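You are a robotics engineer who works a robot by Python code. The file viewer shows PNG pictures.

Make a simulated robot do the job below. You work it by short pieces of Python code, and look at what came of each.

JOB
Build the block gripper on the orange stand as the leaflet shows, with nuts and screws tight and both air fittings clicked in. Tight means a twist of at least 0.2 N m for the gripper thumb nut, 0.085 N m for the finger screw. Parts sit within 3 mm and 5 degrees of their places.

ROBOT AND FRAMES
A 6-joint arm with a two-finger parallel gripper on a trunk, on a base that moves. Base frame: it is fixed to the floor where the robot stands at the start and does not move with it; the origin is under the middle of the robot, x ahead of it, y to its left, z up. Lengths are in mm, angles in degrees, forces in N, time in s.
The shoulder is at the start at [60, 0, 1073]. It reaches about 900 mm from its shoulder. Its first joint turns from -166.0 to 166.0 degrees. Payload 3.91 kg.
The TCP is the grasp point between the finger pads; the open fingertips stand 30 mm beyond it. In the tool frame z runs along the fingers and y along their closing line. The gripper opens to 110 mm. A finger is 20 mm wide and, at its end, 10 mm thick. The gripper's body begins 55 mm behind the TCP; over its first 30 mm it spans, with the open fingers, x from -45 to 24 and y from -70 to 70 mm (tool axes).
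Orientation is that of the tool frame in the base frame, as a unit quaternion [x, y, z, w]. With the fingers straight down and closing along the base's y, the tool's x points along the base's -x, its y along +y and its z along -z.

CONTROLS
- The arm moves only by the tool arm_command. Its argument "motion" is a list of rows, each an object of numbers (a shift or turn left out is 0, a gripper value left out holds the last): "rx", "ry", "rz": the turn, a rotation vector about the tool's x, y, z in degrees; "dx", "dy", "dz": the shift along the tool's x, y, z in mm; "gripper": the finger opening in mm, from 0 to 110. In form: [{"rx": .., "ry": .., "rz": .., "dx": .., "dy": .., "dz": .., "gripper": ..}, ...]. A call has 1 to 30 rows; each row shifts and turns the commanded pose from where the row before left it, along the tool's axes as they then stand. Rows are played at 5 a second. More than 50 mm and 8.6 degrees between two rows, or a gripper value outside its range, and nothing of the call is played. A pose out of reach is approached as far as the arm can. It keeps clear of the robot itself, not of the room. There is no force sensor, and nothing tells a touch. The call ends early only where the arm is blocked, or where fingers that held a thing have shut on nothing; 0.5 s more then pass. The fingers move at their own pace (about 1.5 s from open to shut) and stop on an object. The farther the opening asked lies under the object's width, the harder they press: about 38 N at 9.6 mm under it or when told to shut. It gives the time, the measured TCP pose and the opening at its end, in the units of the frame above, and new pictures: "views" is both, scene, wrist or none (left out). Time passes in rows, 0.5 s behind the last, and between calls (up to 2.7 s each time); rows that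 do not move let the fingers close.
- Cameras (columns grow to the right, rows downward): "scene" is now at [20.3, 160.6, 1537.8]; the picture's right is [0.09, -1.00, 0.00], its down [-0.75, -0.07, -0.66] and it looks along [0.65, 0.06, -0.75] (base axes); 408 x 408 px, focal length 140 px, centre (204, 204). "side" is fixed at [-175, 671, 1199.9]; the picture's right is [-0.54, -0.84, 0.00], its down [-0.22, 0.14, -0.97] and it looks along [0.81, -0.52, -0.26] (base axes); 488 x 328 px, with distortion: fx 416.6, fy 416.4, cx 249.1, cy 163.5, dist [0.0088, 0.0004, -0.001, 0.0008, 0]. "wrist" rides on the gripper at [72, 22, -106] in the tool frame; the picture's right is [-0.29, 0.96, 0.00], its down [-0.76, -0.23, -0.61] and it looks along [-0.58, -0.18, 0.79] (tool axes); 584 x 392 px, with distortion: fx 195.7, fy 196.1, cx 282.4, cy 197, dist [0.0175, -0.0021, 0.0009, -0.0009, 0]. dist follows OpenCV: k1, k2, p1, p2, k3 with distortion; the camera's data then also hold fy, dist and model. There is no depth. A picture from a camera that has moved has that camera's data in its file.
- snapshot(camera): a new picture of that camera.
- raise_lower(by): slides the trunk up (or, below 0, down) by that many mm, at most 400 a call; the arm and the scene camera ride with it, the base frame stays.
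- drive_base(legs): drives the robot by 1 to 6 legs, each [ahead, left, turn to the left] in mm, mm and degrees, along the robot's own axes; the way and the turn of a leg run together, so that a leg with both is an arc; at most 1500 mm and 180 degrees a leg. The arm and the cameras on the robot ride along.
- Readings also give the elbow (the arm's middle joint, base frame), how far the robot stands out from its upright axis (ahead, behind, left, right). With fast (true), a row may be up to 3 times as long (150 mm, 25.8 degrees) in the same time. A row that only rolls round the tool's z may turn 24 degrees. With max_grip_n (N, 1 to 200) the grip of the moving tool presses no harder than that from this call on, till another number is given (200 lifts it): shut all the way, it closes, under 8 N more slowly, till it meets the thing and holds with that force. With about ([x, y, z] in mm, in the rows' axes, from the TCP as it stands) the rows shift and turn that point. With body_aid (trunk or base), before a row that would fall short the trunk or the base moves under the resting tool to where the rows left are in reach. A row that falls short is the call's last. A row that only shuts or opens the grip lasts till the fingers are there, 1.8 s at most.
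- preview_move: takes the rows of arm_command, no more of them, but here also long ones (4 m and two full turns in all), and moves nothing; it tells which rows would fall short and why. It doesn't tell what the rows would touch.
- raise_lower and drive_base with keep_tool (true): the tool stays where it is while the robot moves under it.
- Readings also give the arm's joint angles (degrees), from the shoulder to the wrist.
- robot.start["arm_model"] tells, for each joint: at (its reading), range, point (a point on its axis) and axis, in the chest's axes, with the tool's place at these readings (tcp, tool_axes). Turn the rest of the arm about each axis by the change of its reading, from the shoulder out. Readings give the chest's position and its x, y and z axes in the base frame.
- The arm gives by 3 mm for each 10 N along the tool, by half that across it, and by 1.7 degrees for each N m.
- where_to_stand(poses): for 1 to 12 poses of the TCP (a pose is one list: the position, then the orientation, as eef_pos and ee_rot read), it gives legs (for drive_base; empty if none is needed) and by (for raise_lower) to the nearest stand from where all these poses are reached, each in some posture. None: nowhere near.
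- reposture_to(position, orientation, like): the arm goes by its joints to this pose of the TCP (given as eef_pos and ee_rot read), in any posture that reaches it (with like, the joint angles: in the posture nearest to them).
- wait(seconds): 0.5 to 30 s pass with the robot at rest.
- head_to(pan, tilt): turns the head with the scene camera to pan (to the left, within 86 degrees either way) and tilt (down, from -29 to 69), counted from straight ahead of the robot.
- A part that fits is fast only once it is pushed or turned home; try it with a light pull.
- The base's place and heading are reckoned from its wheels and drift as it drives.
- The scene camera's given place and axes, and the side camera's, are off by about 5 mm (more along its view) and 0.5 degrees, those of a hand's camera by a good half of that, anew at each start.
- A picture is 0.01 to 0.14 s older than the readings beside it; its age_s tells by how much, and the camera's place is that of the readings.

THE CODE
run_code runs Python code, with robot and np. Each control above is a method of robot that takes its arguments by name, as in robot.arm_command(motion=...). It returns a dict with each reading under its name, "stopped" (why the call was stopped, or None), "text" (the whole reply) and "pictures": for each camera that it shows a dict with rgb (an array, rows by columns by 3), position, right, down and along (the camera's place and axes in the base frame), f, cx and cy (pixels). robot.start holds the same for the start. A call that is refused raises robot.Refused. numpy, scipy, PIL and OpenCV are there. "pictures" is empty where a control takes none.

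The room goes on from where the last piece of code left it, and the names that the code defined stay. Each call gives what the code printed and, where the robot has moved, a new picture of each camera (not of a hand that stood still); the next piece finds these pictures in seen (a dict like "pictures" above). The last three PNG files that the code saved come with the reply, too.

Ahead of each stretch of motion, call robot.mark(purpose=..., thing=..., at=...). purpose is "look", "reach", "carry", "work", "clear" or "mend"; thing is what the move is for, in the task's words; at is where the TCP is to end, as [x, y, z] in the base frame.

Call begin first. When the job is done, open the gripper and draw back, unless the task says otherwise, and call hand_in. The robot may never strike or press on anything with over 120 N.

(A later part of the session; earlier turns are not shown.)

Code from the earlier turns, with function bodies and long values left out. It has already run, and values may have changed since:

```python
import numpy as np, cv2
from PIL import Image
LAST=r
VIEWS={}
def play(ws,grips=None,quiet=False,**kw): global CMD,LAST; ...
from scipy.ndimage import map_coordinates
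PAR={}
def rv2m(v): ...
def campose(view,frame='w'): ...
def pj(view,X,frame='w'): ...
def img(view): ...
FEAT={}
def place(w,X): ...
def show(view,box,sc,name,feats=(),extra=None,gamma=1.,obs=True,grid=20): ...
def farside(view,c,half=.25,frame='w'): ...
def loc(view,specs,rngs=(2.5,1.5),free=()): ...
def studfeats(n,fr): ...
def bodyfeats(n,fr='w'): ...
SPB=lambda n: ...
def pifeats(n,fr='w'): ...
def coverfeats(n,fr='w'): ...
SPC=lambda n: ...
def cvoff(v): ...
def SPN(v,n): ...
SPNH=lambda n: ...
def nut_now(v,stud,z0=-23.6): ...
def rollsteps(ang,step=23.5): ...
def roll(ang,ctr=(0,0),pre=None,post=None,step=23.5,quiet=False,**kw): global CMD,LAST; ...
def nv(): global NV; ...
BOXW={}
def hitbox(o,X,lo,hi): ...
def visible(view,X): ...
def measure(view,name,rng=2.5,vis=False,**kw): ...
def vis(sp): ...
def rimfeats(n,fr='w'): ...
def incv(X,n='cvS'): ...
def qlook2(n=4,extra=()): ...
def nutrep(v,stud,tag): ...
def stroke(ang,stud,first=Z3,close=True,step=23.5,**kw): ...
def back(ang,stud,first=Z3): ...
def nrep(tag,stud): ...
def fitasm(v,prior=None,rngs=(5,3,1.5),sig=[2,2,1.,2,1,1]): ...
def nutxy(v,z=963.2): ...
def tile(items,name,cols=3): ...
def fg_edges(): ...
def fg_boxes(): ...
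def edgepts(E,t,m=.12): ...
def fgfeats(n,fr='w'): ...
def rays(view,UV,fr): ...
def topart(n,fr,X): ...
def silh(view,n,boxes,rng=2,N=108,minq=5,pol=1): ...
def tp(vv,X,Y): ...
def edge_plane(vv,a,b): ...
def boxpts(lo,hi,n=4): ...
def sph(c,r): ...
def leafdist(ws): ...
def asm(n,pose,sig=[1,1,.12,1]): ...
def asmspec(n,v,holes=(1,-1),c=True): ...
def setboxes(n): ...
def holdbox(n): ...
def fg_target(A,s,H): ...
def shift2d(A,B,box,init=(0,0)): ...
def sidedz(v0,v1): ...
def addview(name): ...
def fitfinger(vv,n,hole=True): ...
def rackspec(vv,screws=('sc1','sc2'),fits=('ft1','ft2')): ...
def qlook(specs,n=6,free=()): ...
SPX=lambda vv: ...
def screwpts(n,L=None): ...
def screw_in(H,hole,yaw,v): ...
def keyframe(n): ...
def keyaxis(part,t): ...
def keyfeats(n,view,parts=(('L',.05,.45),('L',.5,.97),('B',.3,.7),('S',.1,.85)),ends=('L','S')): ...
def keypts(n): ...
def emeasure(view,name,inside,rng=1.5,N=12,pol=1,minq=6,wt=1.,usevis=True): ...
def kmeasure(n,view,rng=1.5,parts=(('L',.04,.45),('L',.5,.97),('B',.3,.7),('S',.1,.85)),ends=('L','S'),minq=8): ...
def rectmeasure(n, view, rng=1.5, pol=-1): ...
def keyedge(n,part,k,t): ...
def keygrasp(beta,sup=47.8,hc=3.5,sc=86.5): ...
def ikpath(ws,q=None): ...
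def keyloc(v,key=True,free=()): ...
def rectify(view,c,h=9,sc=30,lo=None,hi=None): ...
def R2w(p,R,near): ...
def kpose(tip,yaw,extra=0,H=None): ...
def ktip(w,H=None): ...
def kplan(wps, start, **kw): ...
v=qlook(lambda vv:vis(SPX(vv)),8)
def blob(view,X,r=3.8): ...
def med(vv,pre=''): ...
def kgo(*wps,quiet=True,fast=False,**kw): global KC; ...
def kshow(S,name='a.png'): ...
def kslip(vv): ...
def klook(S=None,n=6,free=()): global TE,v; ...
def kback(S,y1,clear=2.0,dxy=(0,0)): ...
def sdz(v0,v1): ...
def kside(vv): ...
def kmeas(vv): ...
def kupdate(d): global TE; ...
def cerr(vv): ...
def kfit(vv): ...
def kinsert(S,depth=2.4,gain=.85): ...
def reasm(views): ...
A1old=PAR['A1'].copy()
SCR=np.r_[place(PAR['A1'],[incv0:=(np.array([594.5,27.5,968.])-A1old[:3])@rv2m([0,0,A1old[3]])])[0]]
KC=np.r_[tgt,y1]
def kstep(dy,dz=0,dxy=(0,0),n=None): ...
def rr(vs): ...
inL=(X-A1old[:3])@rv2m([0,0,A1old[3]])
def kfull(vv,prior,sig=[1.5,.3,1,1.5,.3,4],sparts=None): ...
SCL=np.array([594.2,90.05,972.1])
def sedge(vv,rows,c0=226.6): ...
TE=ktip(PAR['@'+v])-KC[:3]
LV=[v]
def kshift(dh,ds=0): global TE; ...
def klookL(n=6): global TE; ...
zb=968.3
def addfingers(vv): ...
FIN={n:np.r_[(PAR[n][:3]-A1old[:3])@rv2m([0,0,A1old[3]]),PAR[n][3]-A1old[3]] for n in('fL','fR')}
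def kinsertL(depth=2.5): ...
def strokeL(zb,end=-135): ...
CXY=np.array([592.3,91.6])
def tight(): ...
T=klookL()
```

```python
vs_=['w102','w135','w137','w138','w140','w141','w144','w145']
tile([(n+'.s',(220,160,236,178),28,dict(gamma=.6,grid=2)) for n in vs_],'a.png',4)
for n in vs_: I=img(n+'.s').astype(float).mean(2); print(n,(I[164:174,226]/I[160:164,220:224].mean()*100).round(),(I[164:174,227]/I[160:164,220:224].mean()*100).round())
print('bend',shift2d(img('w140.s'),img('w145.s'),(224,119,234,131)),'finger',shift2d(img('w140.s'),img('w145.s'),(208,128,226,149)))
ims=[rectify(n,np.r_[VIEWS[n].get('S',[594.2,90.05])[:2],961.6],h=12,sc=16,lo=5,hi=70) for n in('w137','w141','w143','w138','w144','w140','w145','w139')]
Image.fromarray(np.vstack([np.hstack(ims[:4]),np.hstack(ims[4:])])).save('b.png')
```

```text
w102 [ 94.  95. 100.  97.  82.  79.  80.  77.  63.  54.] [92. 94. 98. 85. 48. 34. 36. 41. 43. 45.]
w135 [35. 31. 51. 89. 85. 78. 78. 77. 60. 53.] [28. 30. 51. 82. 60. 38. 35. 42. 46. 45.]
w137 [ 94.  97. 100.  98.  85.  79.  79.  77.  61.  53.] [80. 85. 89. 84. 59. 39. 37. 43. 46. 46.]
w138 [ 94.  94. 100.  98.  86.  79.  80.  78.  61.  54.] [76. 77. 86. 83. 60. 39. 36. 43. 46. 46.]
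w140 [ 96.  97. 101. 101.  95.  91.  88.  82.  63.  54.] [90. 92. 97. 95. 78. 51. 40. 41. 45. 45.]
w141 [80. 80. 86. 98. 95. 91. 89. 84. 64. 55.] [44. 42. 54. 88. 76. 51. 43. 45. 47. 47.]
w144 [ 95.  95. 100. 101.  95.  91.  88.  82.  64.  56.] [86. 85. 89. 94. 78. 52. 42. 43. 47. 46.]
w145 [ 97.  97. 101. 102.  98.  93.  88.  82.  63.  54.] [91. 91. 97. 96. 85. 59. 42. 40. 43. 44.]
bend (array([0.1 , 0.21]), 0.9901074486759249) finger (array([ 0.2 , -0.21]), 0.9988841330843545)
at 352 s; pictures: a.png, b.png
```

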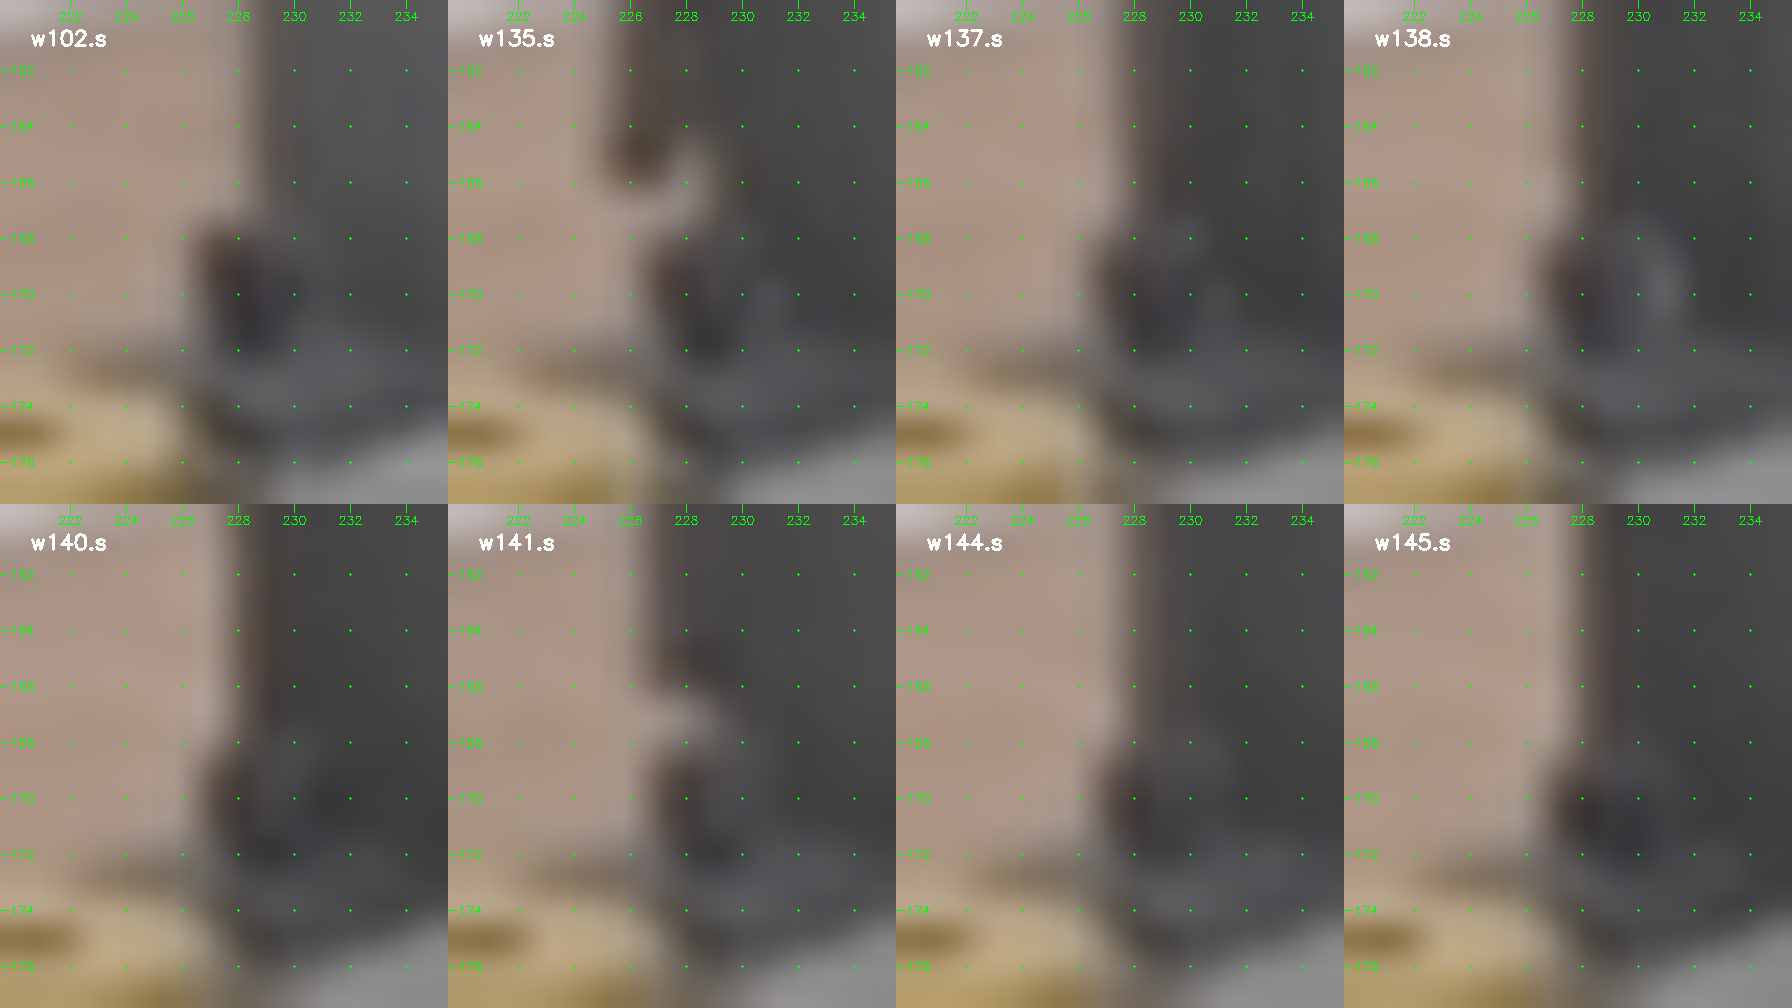

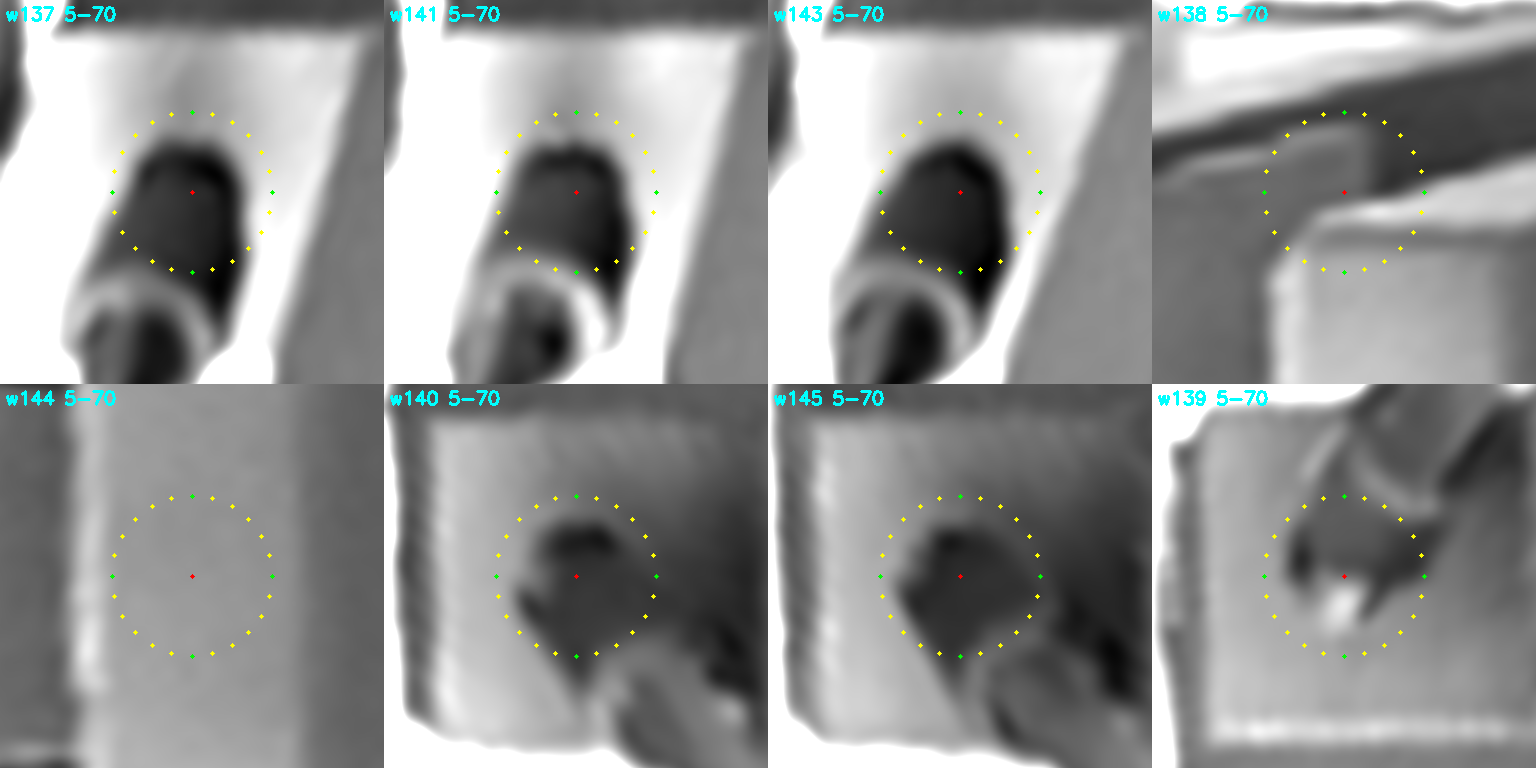

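```python
kshift(.5,-1.3); zb=967.5; SCL[2]=zb+3
def kback(S,y1,clear=2.0,dxy=(0,0)):
    z=S[2]+clear-1.6; c=KC[:2]+dxy
    y0=KC[3]; pre=[np.r_[KC[:2],(KC[2]+z)/2,y0+1.5],np.r_[KC[:2],z+1.2,y0+3]]
    ws,P=kplan([np.r_[KC[:2],z+2.5,y0+30],np.r_[c,z+2.5,y1-30],np.r_[c,z,y1]],pre[-1],wmax=13,acc=14)
    play(np.vstack([[kpose(p[:3],p[3]) for p in pre],ws]),quiet=True,fast=True); KC[:]=P[-1][:4]
kback(SCL,170,clear=2.8,dxy=np.array([591.3,91.2])-KC[:2]); klookL(8); kfull(v,PAR['keyH'],[.7,.1,.7,.5,.1,2]); print(sedge(v,range(160,172))); kshow(SCL)
tile([(n,(264,98,296,168),12,dict(gamma=.5,grid=10)) for n in('w136','w141',v)],'c.png',3)
```

```text
w146 t 358.3 yaw 170 tipz 974.97 off [-0.02 -0.77  4.47] offh 0.12 TE [ 2.22 -1.91  3.27] rot [-0.13  0.05  0.43] gap 3.9 roll 21.2 asm [0.6  0.12] [594.41  58.69  91.29]
keyHn [31.93 -0.21 76.21 32.26 -0.49 20.41] +- [0.11 0.05 0.13 0.19 0.07 0.63]
w146 {'keyHn.L2_0.15_0.35': -0.09, 'keyHn.L0_0.15_0.35': 0.39, 'keyHn.L2_0.35_0.52': 0.25, 'keyHn.L0_0.35_0.52': 0.0, 'keyHn.S0_0.58_0.90': 0.08, 'keyHn.Se4': -0.12, 'keyHn.end': -0.15}
w146.s {'keyHn.L5_0.46_0.51': 0.11, 'keyHn.L2_0.46_0.51': 0.15, 'keyHn.S3_0.68_0.90': 0.01}
tip [595.58  89.17 974.83] old [593.52  89.29 974.97]
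[226.6  226.6  226.65 226.6  226.6  226.6  226.7  228.55 228.4  226.65 226.65 226.65]
at 358 s; pictures: scene, wrist, side, a.png, c.png
```

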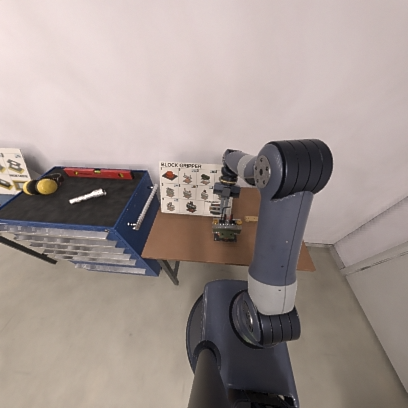

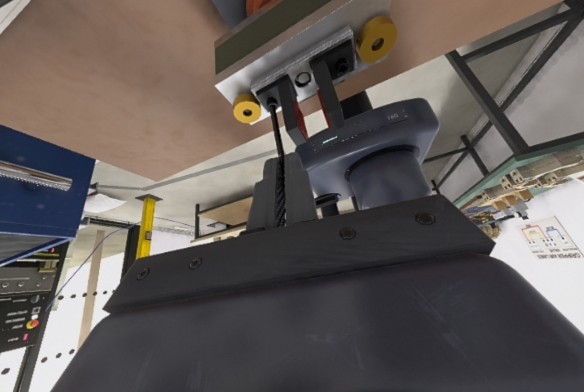

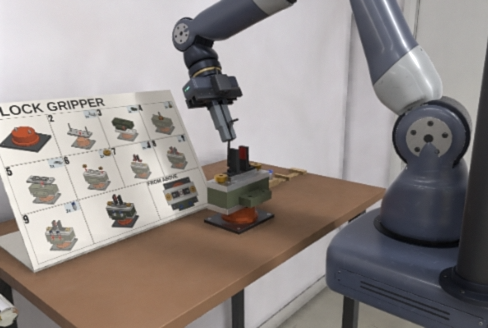

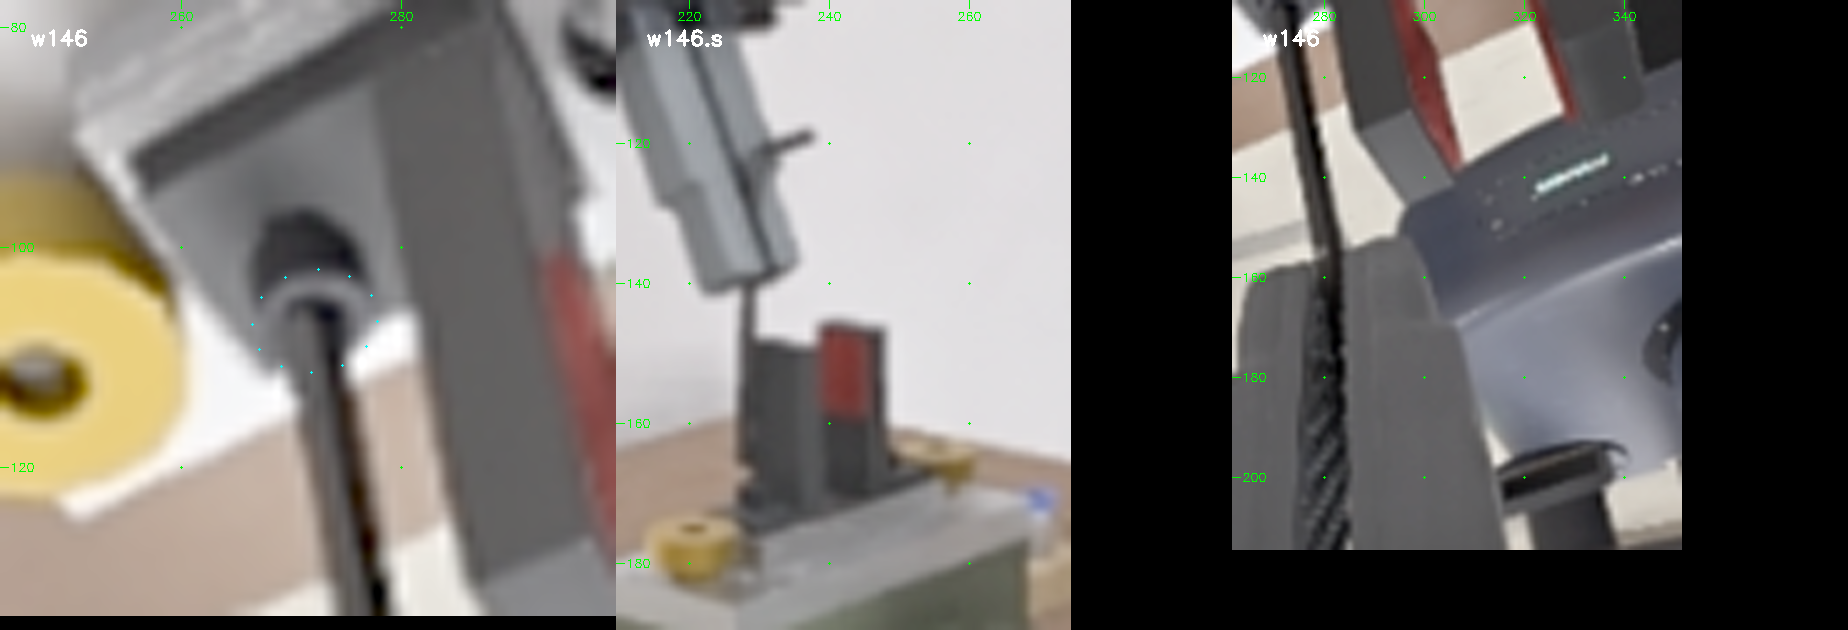

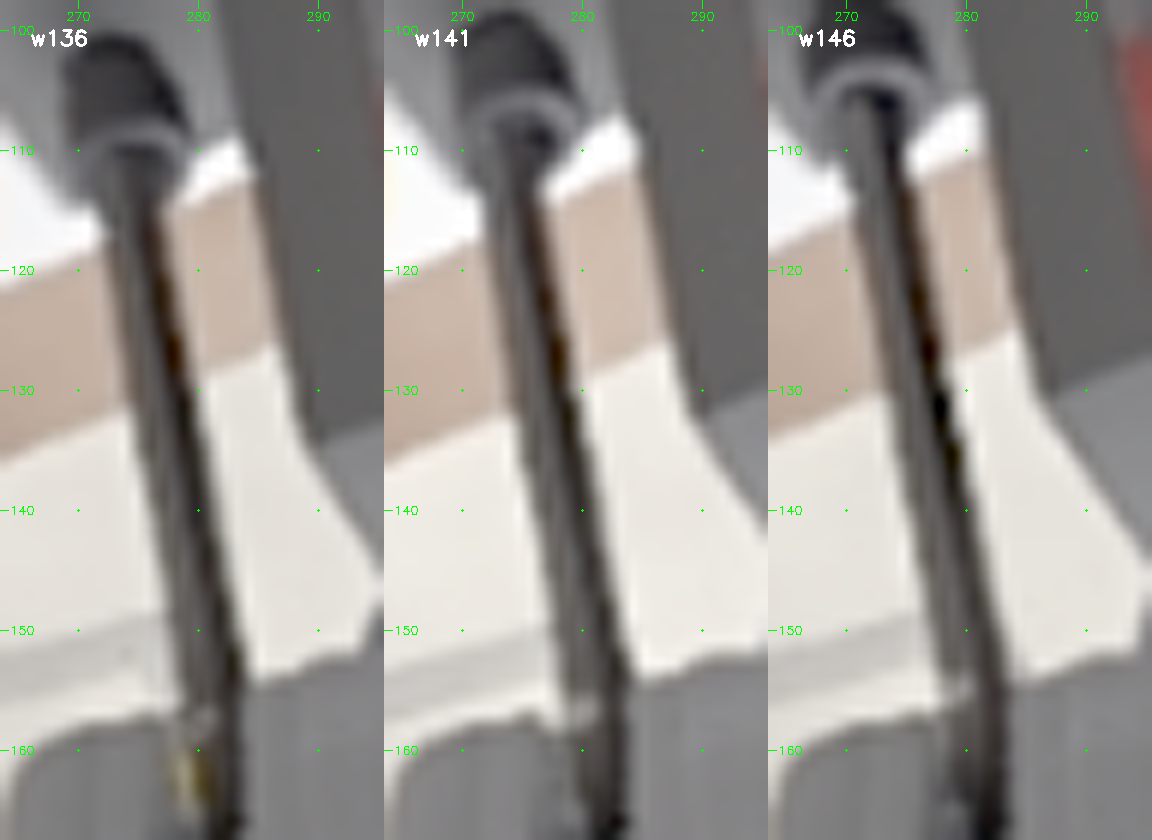

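```python
def kinsertL(depth=2.5):
    global EZ,CXY
    PAR['keyH'][:]=PAR['keyHn']; kshift(0)
    d=(SCL-(KC[:3]+TE))[:2]*[1,.85]+[.6,0]; c=KC[:2]+d; y=KC[3]; e=EZ=TE[2]; S=SCL
    P=[np.r_[c,S[2]+1.8-e,y],np.r_[c,S[2]+.6-e,y],np.r_[c,S[2]-.8-e,y-.5],np.r_[c,S[2]-depth-e,y-2]]
    play([kpose(p[:3],p[3]) for p in P],quiet=True); KC[:]=P[-1]; T=klookL(); CXY=KC[:2].copy(); return T[2]<S[2]-1.2
def strokeL(zb,end=-135):
    kgo(np.r_[CXY,zb-EZ+.2,150],np.r_[CXY,zb-EZ+.1,100],wmax=8.4,acc=28,blend=10); klookL(); LV.append(v); print('  pull',cerr(v))
    if tight() or end>=100: return
    kshift(np.clip(-VIEWS[v]['offh']*.5+.3,0,.8))
    kgo(np.r_[CXY+[.2,-.1],zb-EZ-.2,-20],np.r_[CXY+[0,-.6],zb-EZ-.5,end],wmax=8.4,acc=28); klookL(); LV.append(v); print('  pull',cerr(v))
if kinsertL(): print(CXY); strokeL(zb)
kshow(SCL)
print('bend',shift2d(img('w145.s'),img(v+'.s'),(224,119,234,131)),'finger',shift2d(img('w145.s'),img(v+'.s'),(208,128,226,149)))
```

```text
w147 t 359.4 yaw 168 tipz 968.96 off [-1.19  0.12 -1.54] offh -1.19 TE [ 0.4  -1.47  4.23] rot [0.01 0.35 0.51] gap 3.9 roll 26.7 asm [0.64 0.14] [594.43  58.86  91.38]
[591.92  91.82]
w148 t 361.5 yaw 100 tipz 967.85 off [-0.2   1.43 -2.65] offh -1.44 TE [ 1.58 -0.22  3.52] rot [ 0.07 -0.03  0.23] gap 3.9 roll 22.4 asm [0.52 0.13] [594.43  58.8   91.04]
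  pull [0.07 0.15]
w149 t 367.7 yaw -135 tipz 967.24 off [ 0.74  0.18 -3.26] offh 0.65 TE [ 2.02 -1.03  3.51] rot [-0.72 -0.15  0.18] gap 3.9 roll 14.7 asm [0.59 0.15] [594.12  58.64  91.39]
  pull [ 0.35 -1.62]
bend (array([0.5 , 0.65]), 0.9735116080972904) finger (array([0.65, 0.42]), 0.9971524131957069)
at 368 s; pictures: scene, wrist, side, a.png
```

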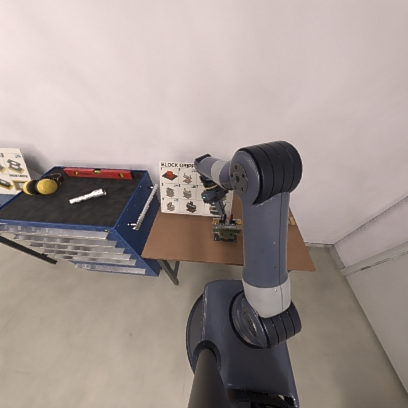

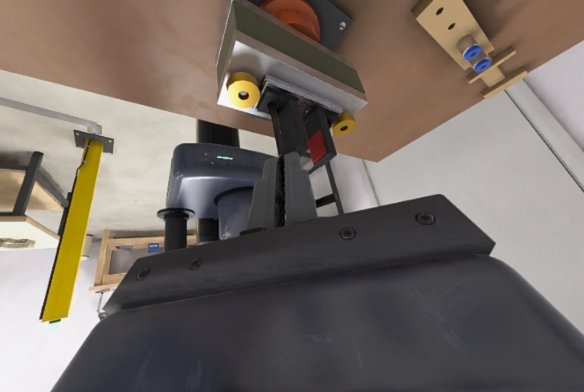

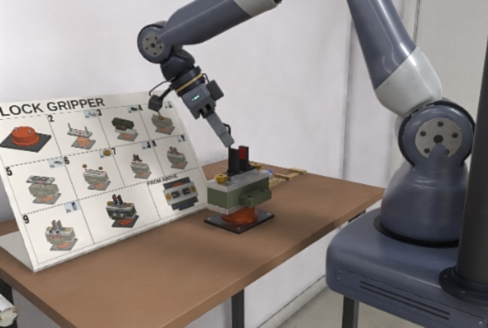

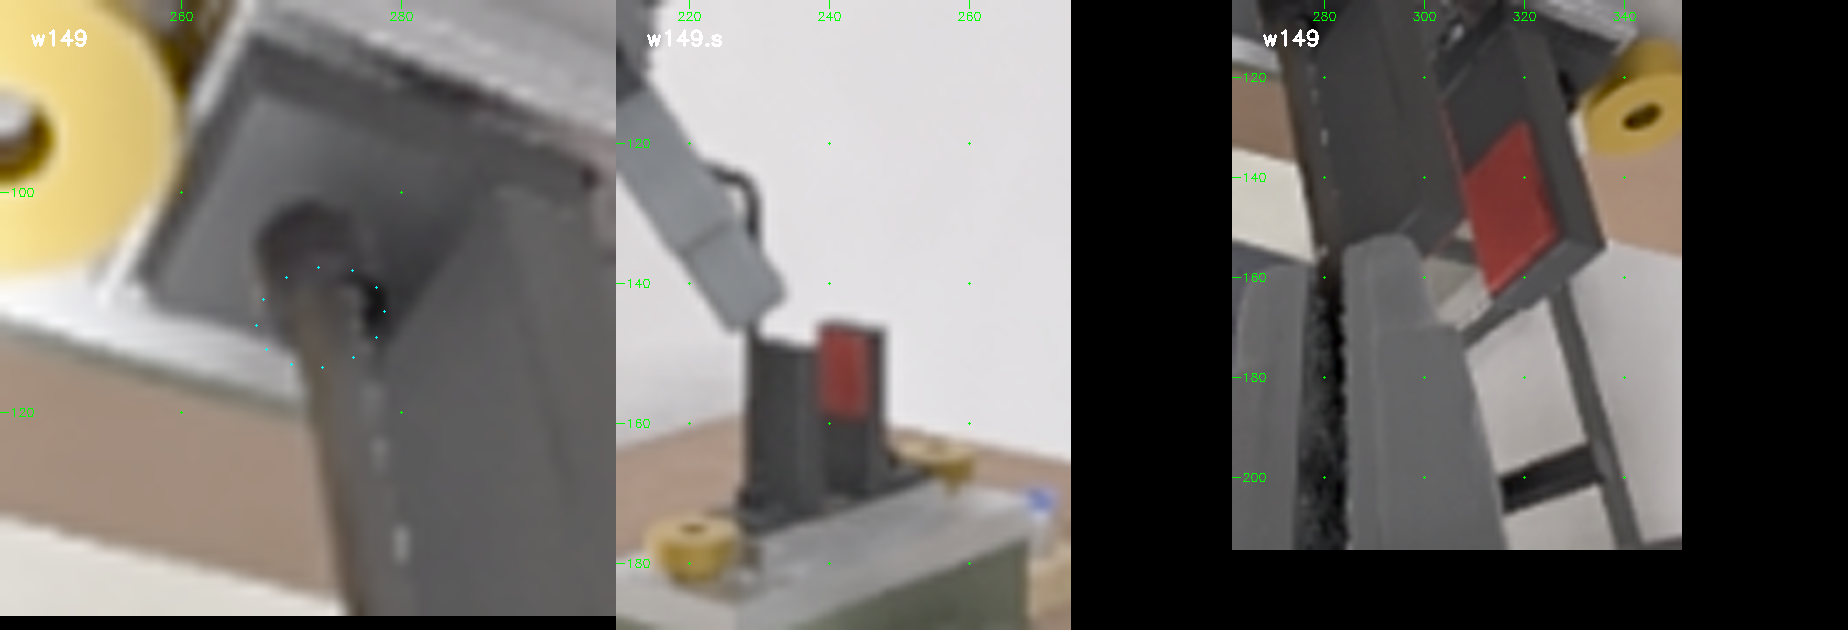

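```python
kshift(0,-.4); zb=966.7; SCL[2]=zb+3
kback(SCL,170,clear=1.4,dxy=np.array([591.6,91.6])-KC[:2]); klookL(8); kfull(v,PAR['keyH'],[.7,.1,.7,.5,.1,2]); print(sedge(v,range(160,172))); kshow(SCL); vh=v
def headfit(vv,loc_,ztop):
    """height of a screw head's top from the near edges of its bright top ring"""
    c=place(VIEWS[vv].get('A1',PAR['A1']),loc_)[0]; c[2]=ztop; o=campose(vv)[0]; a0=np.arctan2(o[1]-c[1],o[0]-c[0]); I=img(vv).astype(float).mean(2); an=a0+np.radians(np.arange(-40,41,5)); out=[]
    zs=np.arange(-9,3,.05); pr=[]
    for dz in zs:
        P=pj(vv,c+np.c_[4.8*np.cos(an),4.8*np.sin(an),0*an+dz]); pr.append(map_coordinates(I,[P[:,1],P[:,0]],order=3).mean())
    g=np.gradient(pr); m1=abs(zs)<1.8; m2=abs(zs+5.7)<2.2
    return round(ztop+zs[m1][g[m1].argmax()],2),round(ztop+zs[m2][g[m2].argmin()],2)
inR=incv0
for vv,zt in(('w141',971.3),('w142',971.3),('w143',971.3),('w146',970.5),('w147',970.5),('w149',969.7),(v,969.7)): print(vv,'left top,bottom',headfit(vv,inL,zt),'right',headfit(vv,inR,967.9) if vv!='w149' else '')
ims=[rectify(n,np.r_[place(VIEWS[n]['A1'],l)[0][:2],961.6],h=12,sc=18,lo=0,hi=hi) for l,hi in((inL,70),(inR,45)) for n in('w141','w146',v)]
Image.fromarray(np.vstack([np.hstack(ims[:3]),np.hstack(ims[3:])])).save('b.png')
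```

```text
w150 t 373.7 yaw 170 tipz 971.88 off [-0.35  0.1   2.18] offh -0.36 TE [ 1.25 -1.46  2.38] rot [-0.27 -0.03  0.52] gap 4.3 roll 23.6 asm [0.59 0.14] [594.15  58.67  91.45]
keyHn [33.76 -0.19 76.41 33.13 -0.43 22.03] +- [0.1  0.06 0.25 0.17 0.07 0.76]
w150 {'keyHn.L2_0.15_0.35': -0.0, 'keyHn.L5_0.15_0.35': 0.25, 'keyHn.L2_0.35_0.52': 0.2, 'keyHn.L5_0.35_0.52': -0.1, 'keyHn.S3_0.58_0.90': -0.14, 'keyHn.S0_0.58_0.90': -0.26, 'keyHn.Se4': 0.12, 'keyHn.end': -0.07}
w150.s {'keyHn.L5_0.50_0.55': 0.5, 'keyHn.L2_0.50_0.55': 0.3}
tip [593.48  90.02 971.14] old [592.85  90.14 971.88]
[226.75 226.8  226.8  226.85 226.85 226.8  226.75 226.7  227.05 226.7  226.65 226.65]
w141 left top,bottom (np.float64(971.75), np.float64(963.85)) right (np.float64(968.25), np.float64(962.8))
w142 left top,bottom (np.float64(971.6), np.float64(963.85)) right (np.float64(968.0), np.float64(962.75))
w143 left top,bottom (np.float64(971.75), np.float64(963.95)) right (np.float64(968.4), np.float64(962.85))
w146 left top,bottom (np.float64(970.8), np.float64(963.75)) right (np.float64(968.6), np.float64(962.85))
w147 left top,bottom (np.float64(970.6), np.float64(963.75)) right (np.float64(968.2), np.float64(962.8))
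w149 left top,bottom (np.float64(968.9), np.float64(963.75)) right 
w150 left top,bottom (np.float64(970.1), np.float64(963.95)) right (np.float64(968.1), np.float64(962.8))
at 374 s; pictures: scene, wrist, side, a.png, b.png
```

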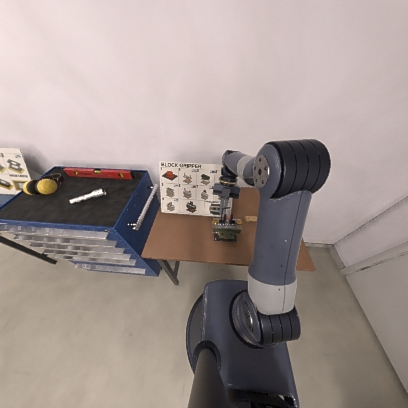

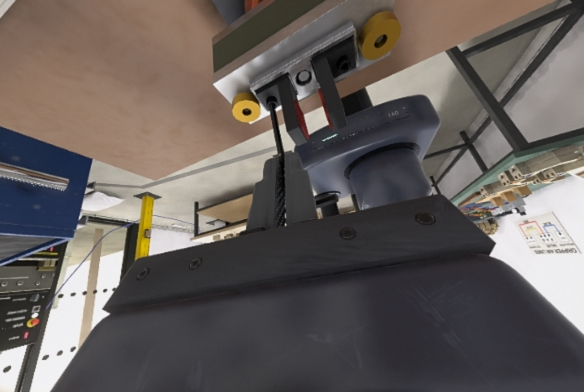

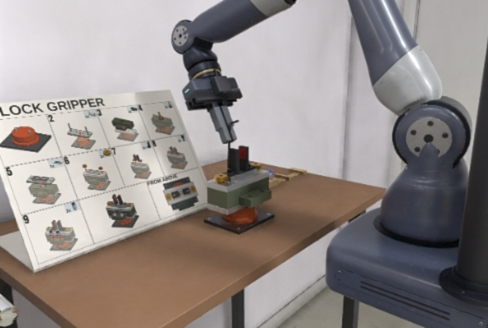

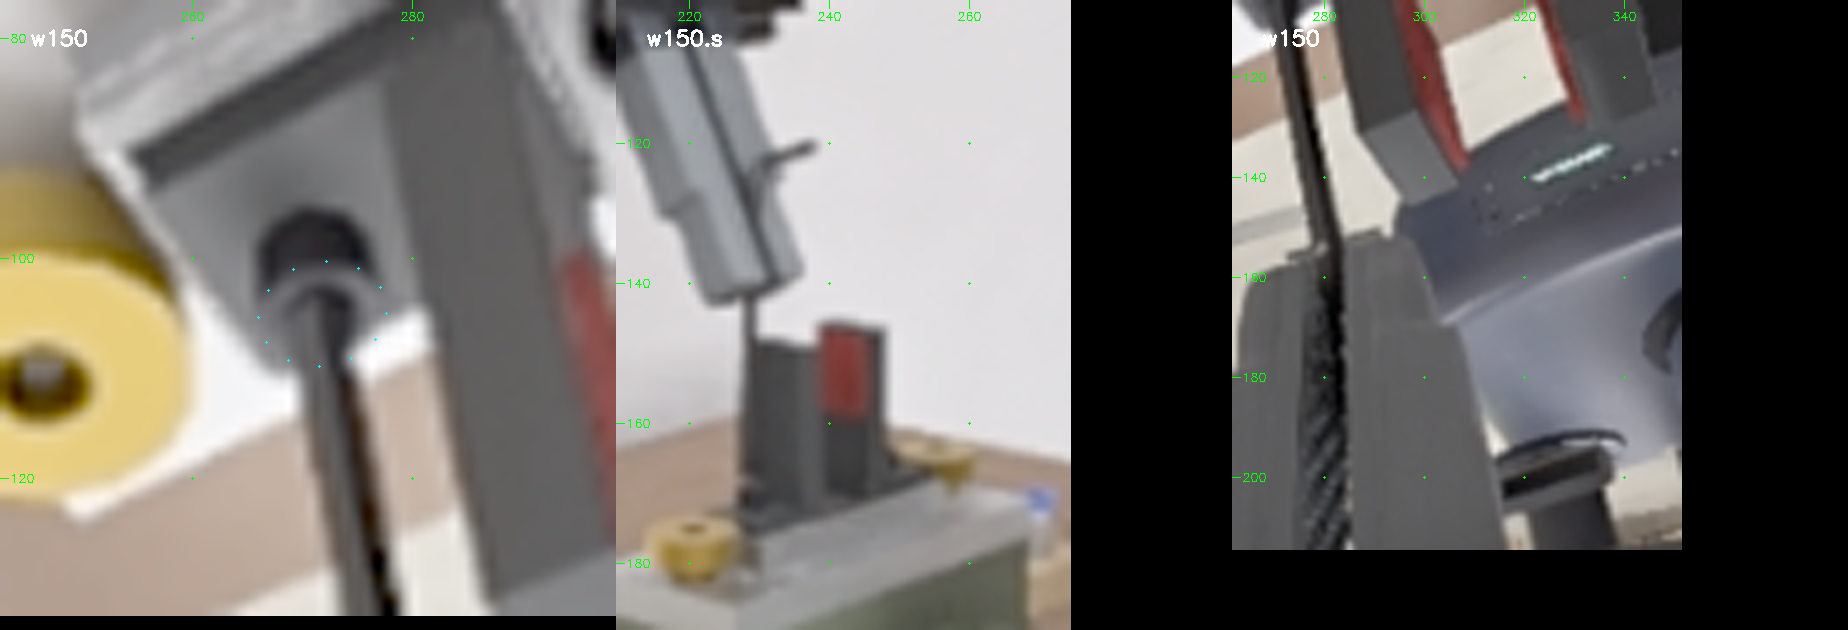

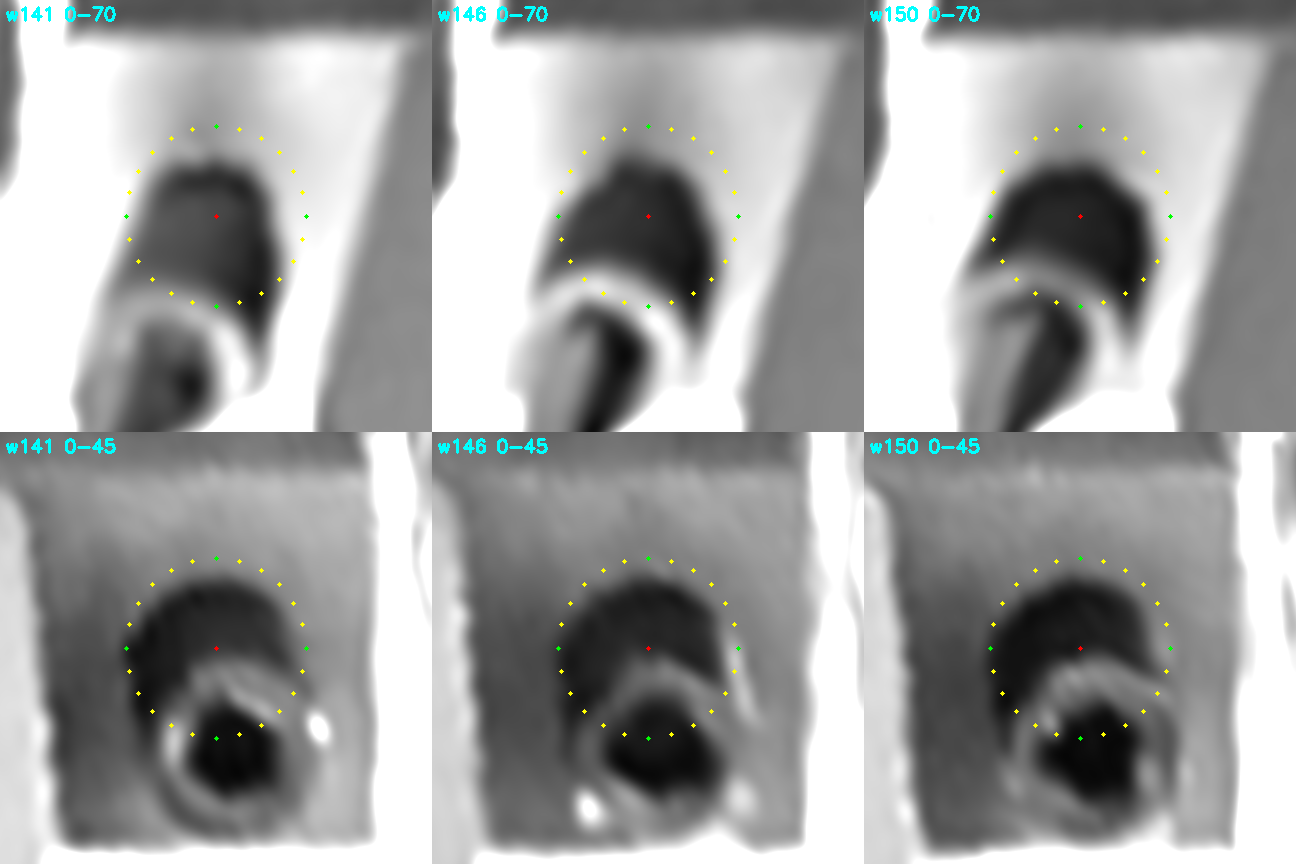

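```python
for n in('w137','w142','w143','w147'): print(n,sedge(n,range(160,172)))
EIN=np.mean([np.median(sedge(n,range(163,168))) for n in('w142','w143','w147')])
def sidefix():
    e=np.median(sedge(v,range(161,166))); T=ktip(PAR['@'+v],PAR['keyHn']); o=T-SCL; us=((EIN-e)*1.93-.65*o[1])/.76
    dh=np.clip((us-o[0])*.55,-1,1.2); b=np.radians(PAR['keyHn'][3]); PAR['keyHn'][0]+=dh*np.cos(b); PAR['keyHn'][2]-=dh*np.sin(b); print('side u',round(us,2),'fit u',round(o[0],2),'dh',round(dh,2))
sidefix()
if kinsertL(): print(CXY); strokeL(zb)
kshow(SCL)
print('bend',shift2d(img('w149.s'),img(v+'.s'),(224,119,234,131)),'finger',shift2d(img('w149.s'),img(v+'.s'),(208,128,226,149)))
```

```text
w137 [227.4  227.35 227.4  227.45 227.5  227.55 227.6  227.55 226.8  226.45 226.5  226.65]
w142 [227.55 227.55 227.55 227.55 227.55 227.55 227.55 227.55 227.4  226.65 226.55 226.6 ]
w143 [227.6  227.6  227.6  227.6  227.6  227.6  227.6  227.65 227.45 226.65 226.55 226.6 ]
w147 [227.6  227.6  227.6  227.6  227.6  227.65 227.65 227.65 227.5  226.7  226.6  226.6 ]
side u 2.04 fit u 0.28 dh 0.97
w151 t 374.7 yaw 168 tipz 968.15 off [ 1.34 -0.03 -1.55] offh 1.32 TE [ 1.93 -1.4   3.33] rot [-0.23  0.09  0.67] gap 4.3 roll 26.1 asm [0.56 0.13] [594.14  58.72  91.53]
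[592.55  91.46]
w152 t 376.8 yaw 100 tipz 968.27 off [ 0.18  1.04 -1.43] offh -0.99 TE [ 1.06 -0.35  3.86] rot [-0.01  0.02  0.52] gap 4.1 roll 18.1 asm [0.61 0.11] [594.19  58.7   91.09]
  pull [-0.05 -0.02]
w153 t 382.9 yaw -135 tipz 967.49 off [ 0.36 -0.44 -2.21] offh -0.06 TE [ 1.1  -1.44  3.67] rot [-0.29  0.44  0.2 ] gap 4.0 roll 21.3 asm [0.58 0.17] [594.17  58.49  91.31]
  pull [-0.99 -0.66]
bend (array([ 0.84, -1.05]), 0.9900945451988405) finger (array([ 0.74, -0.99]), 0.9985993504816142)
at 383 s; pictures: scene, wrist, side, a.png
```

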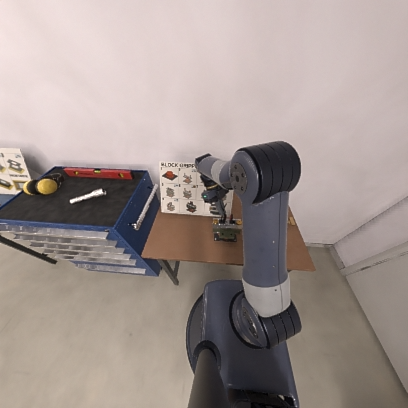

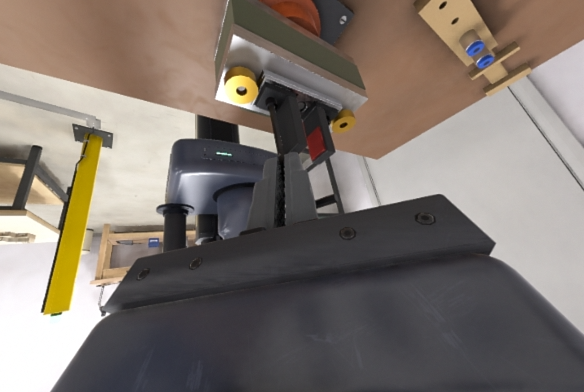

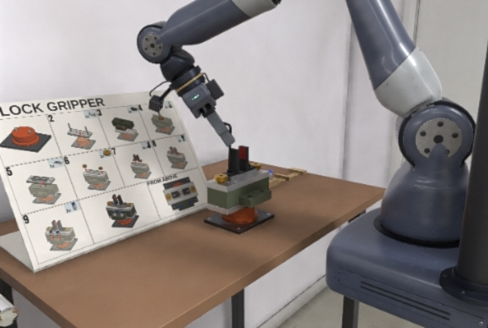

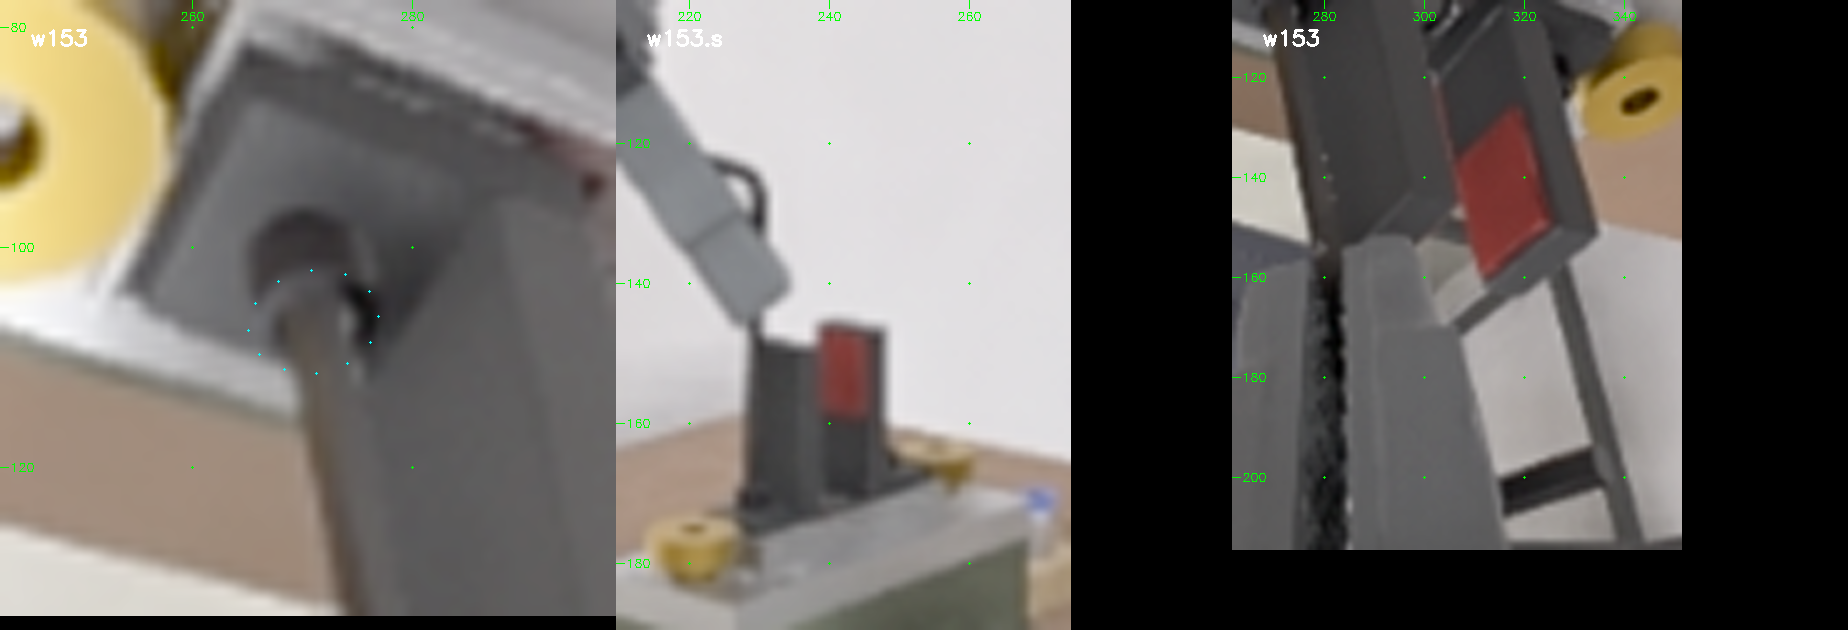

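```python
ims=[rectify(n,np.r_[place(VIEWS[n]['A1'],inL)[0][:2],961.6],h=11,sc=20,lo=5,hi=60) for n in('w140','w145','w149','w153')]
Image.fromarray(np.hstack(ims)).save('b.png')
vs_=['w140','w145','w149','w150','w151','w152','w153']
for n in vs_: I=img(n+'.s').astype(float).mean(2); print(n,(I[164:174,227]/I[160:164,220:224].mean()*100).round(),sedge(n,range(160,172)))
for n,zt in(('w140',971.3),('w145',970.5),('w149',969.7),('w153',969)): print(n,headfit(n,inL,zt))
tile([(n+'.s',(216,118,240,178),16,dict(gamma=.6,grid=4)) for n in('w140','w145','w149','w153')],'a.png',4)
show(v+'.s',(216,118,240,178),16,'c.png',gamma=.6,grid=4,extra=pj(v+'.s',keypts('keyH'),'t'))
```

```text
w140 [90. 92. 97. 95. 78. 51. 40. 41. 45. 45.] [227.55 227.6  227.6  227.6  227.65 227.6  227.65 227.65 227.45 226.65 226.6  226.6 ]
w145 [91. 91. 97. 96. 85. 59. 42. 40. 43. 44.] [227.6  227.6  227.6  227.6  227.6  227.6  227.6  227.65 227.55 226.7  226.6  226.6 ]
w149 [91. 91. 96. 96. 91. 68. 45. 38. 36. 42.] [227.6  227.65 227.65 227.65 227.65 227.65 227.65 227.65 227.65 227.25 226.65 226.6 ]
w150 [60. 59. 57. 59. 76. 63. 45. 39. 37. 44.] [226.75 226.8  226.8  226.85 226.85 226.8  226.75 226.7  227.05 226.7  226.65 226.65]
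w151 [61. 55. 53. 54. 50. 49. 42. 39. 37. 43.] [226.8  226.8  226.85 226.8  226.85 226.7  226.65 226.65 226.65 226.6  226.6  226.6 ]
w152 [85. 89. 95. 97. 92. 71. 46. 38. 36. 43.] [227.55 227.55 227.55 227.55 227.6  227.6  227.6  227.65 227.65 227.3  226.65 226.6 ]
w153 [91. 92. 96. 97. 90. 70. 45. 38. 34. 41.] [227.65 227.7  227.65 227.6  227.6  227.65 227.65 227.65 227.65 227.3  226.65 226.6 ]
w140 (np.float64(971.65), np.float64(963.45))
w145 (np.float64(970.3), np.float64(963.5))
w149 (np.float64(968.9), np.float64(963.75))
w153 (np.float64(969.35), np.float64(963.5))
at 383 s; pictures: b.png, a.png, c.png
```

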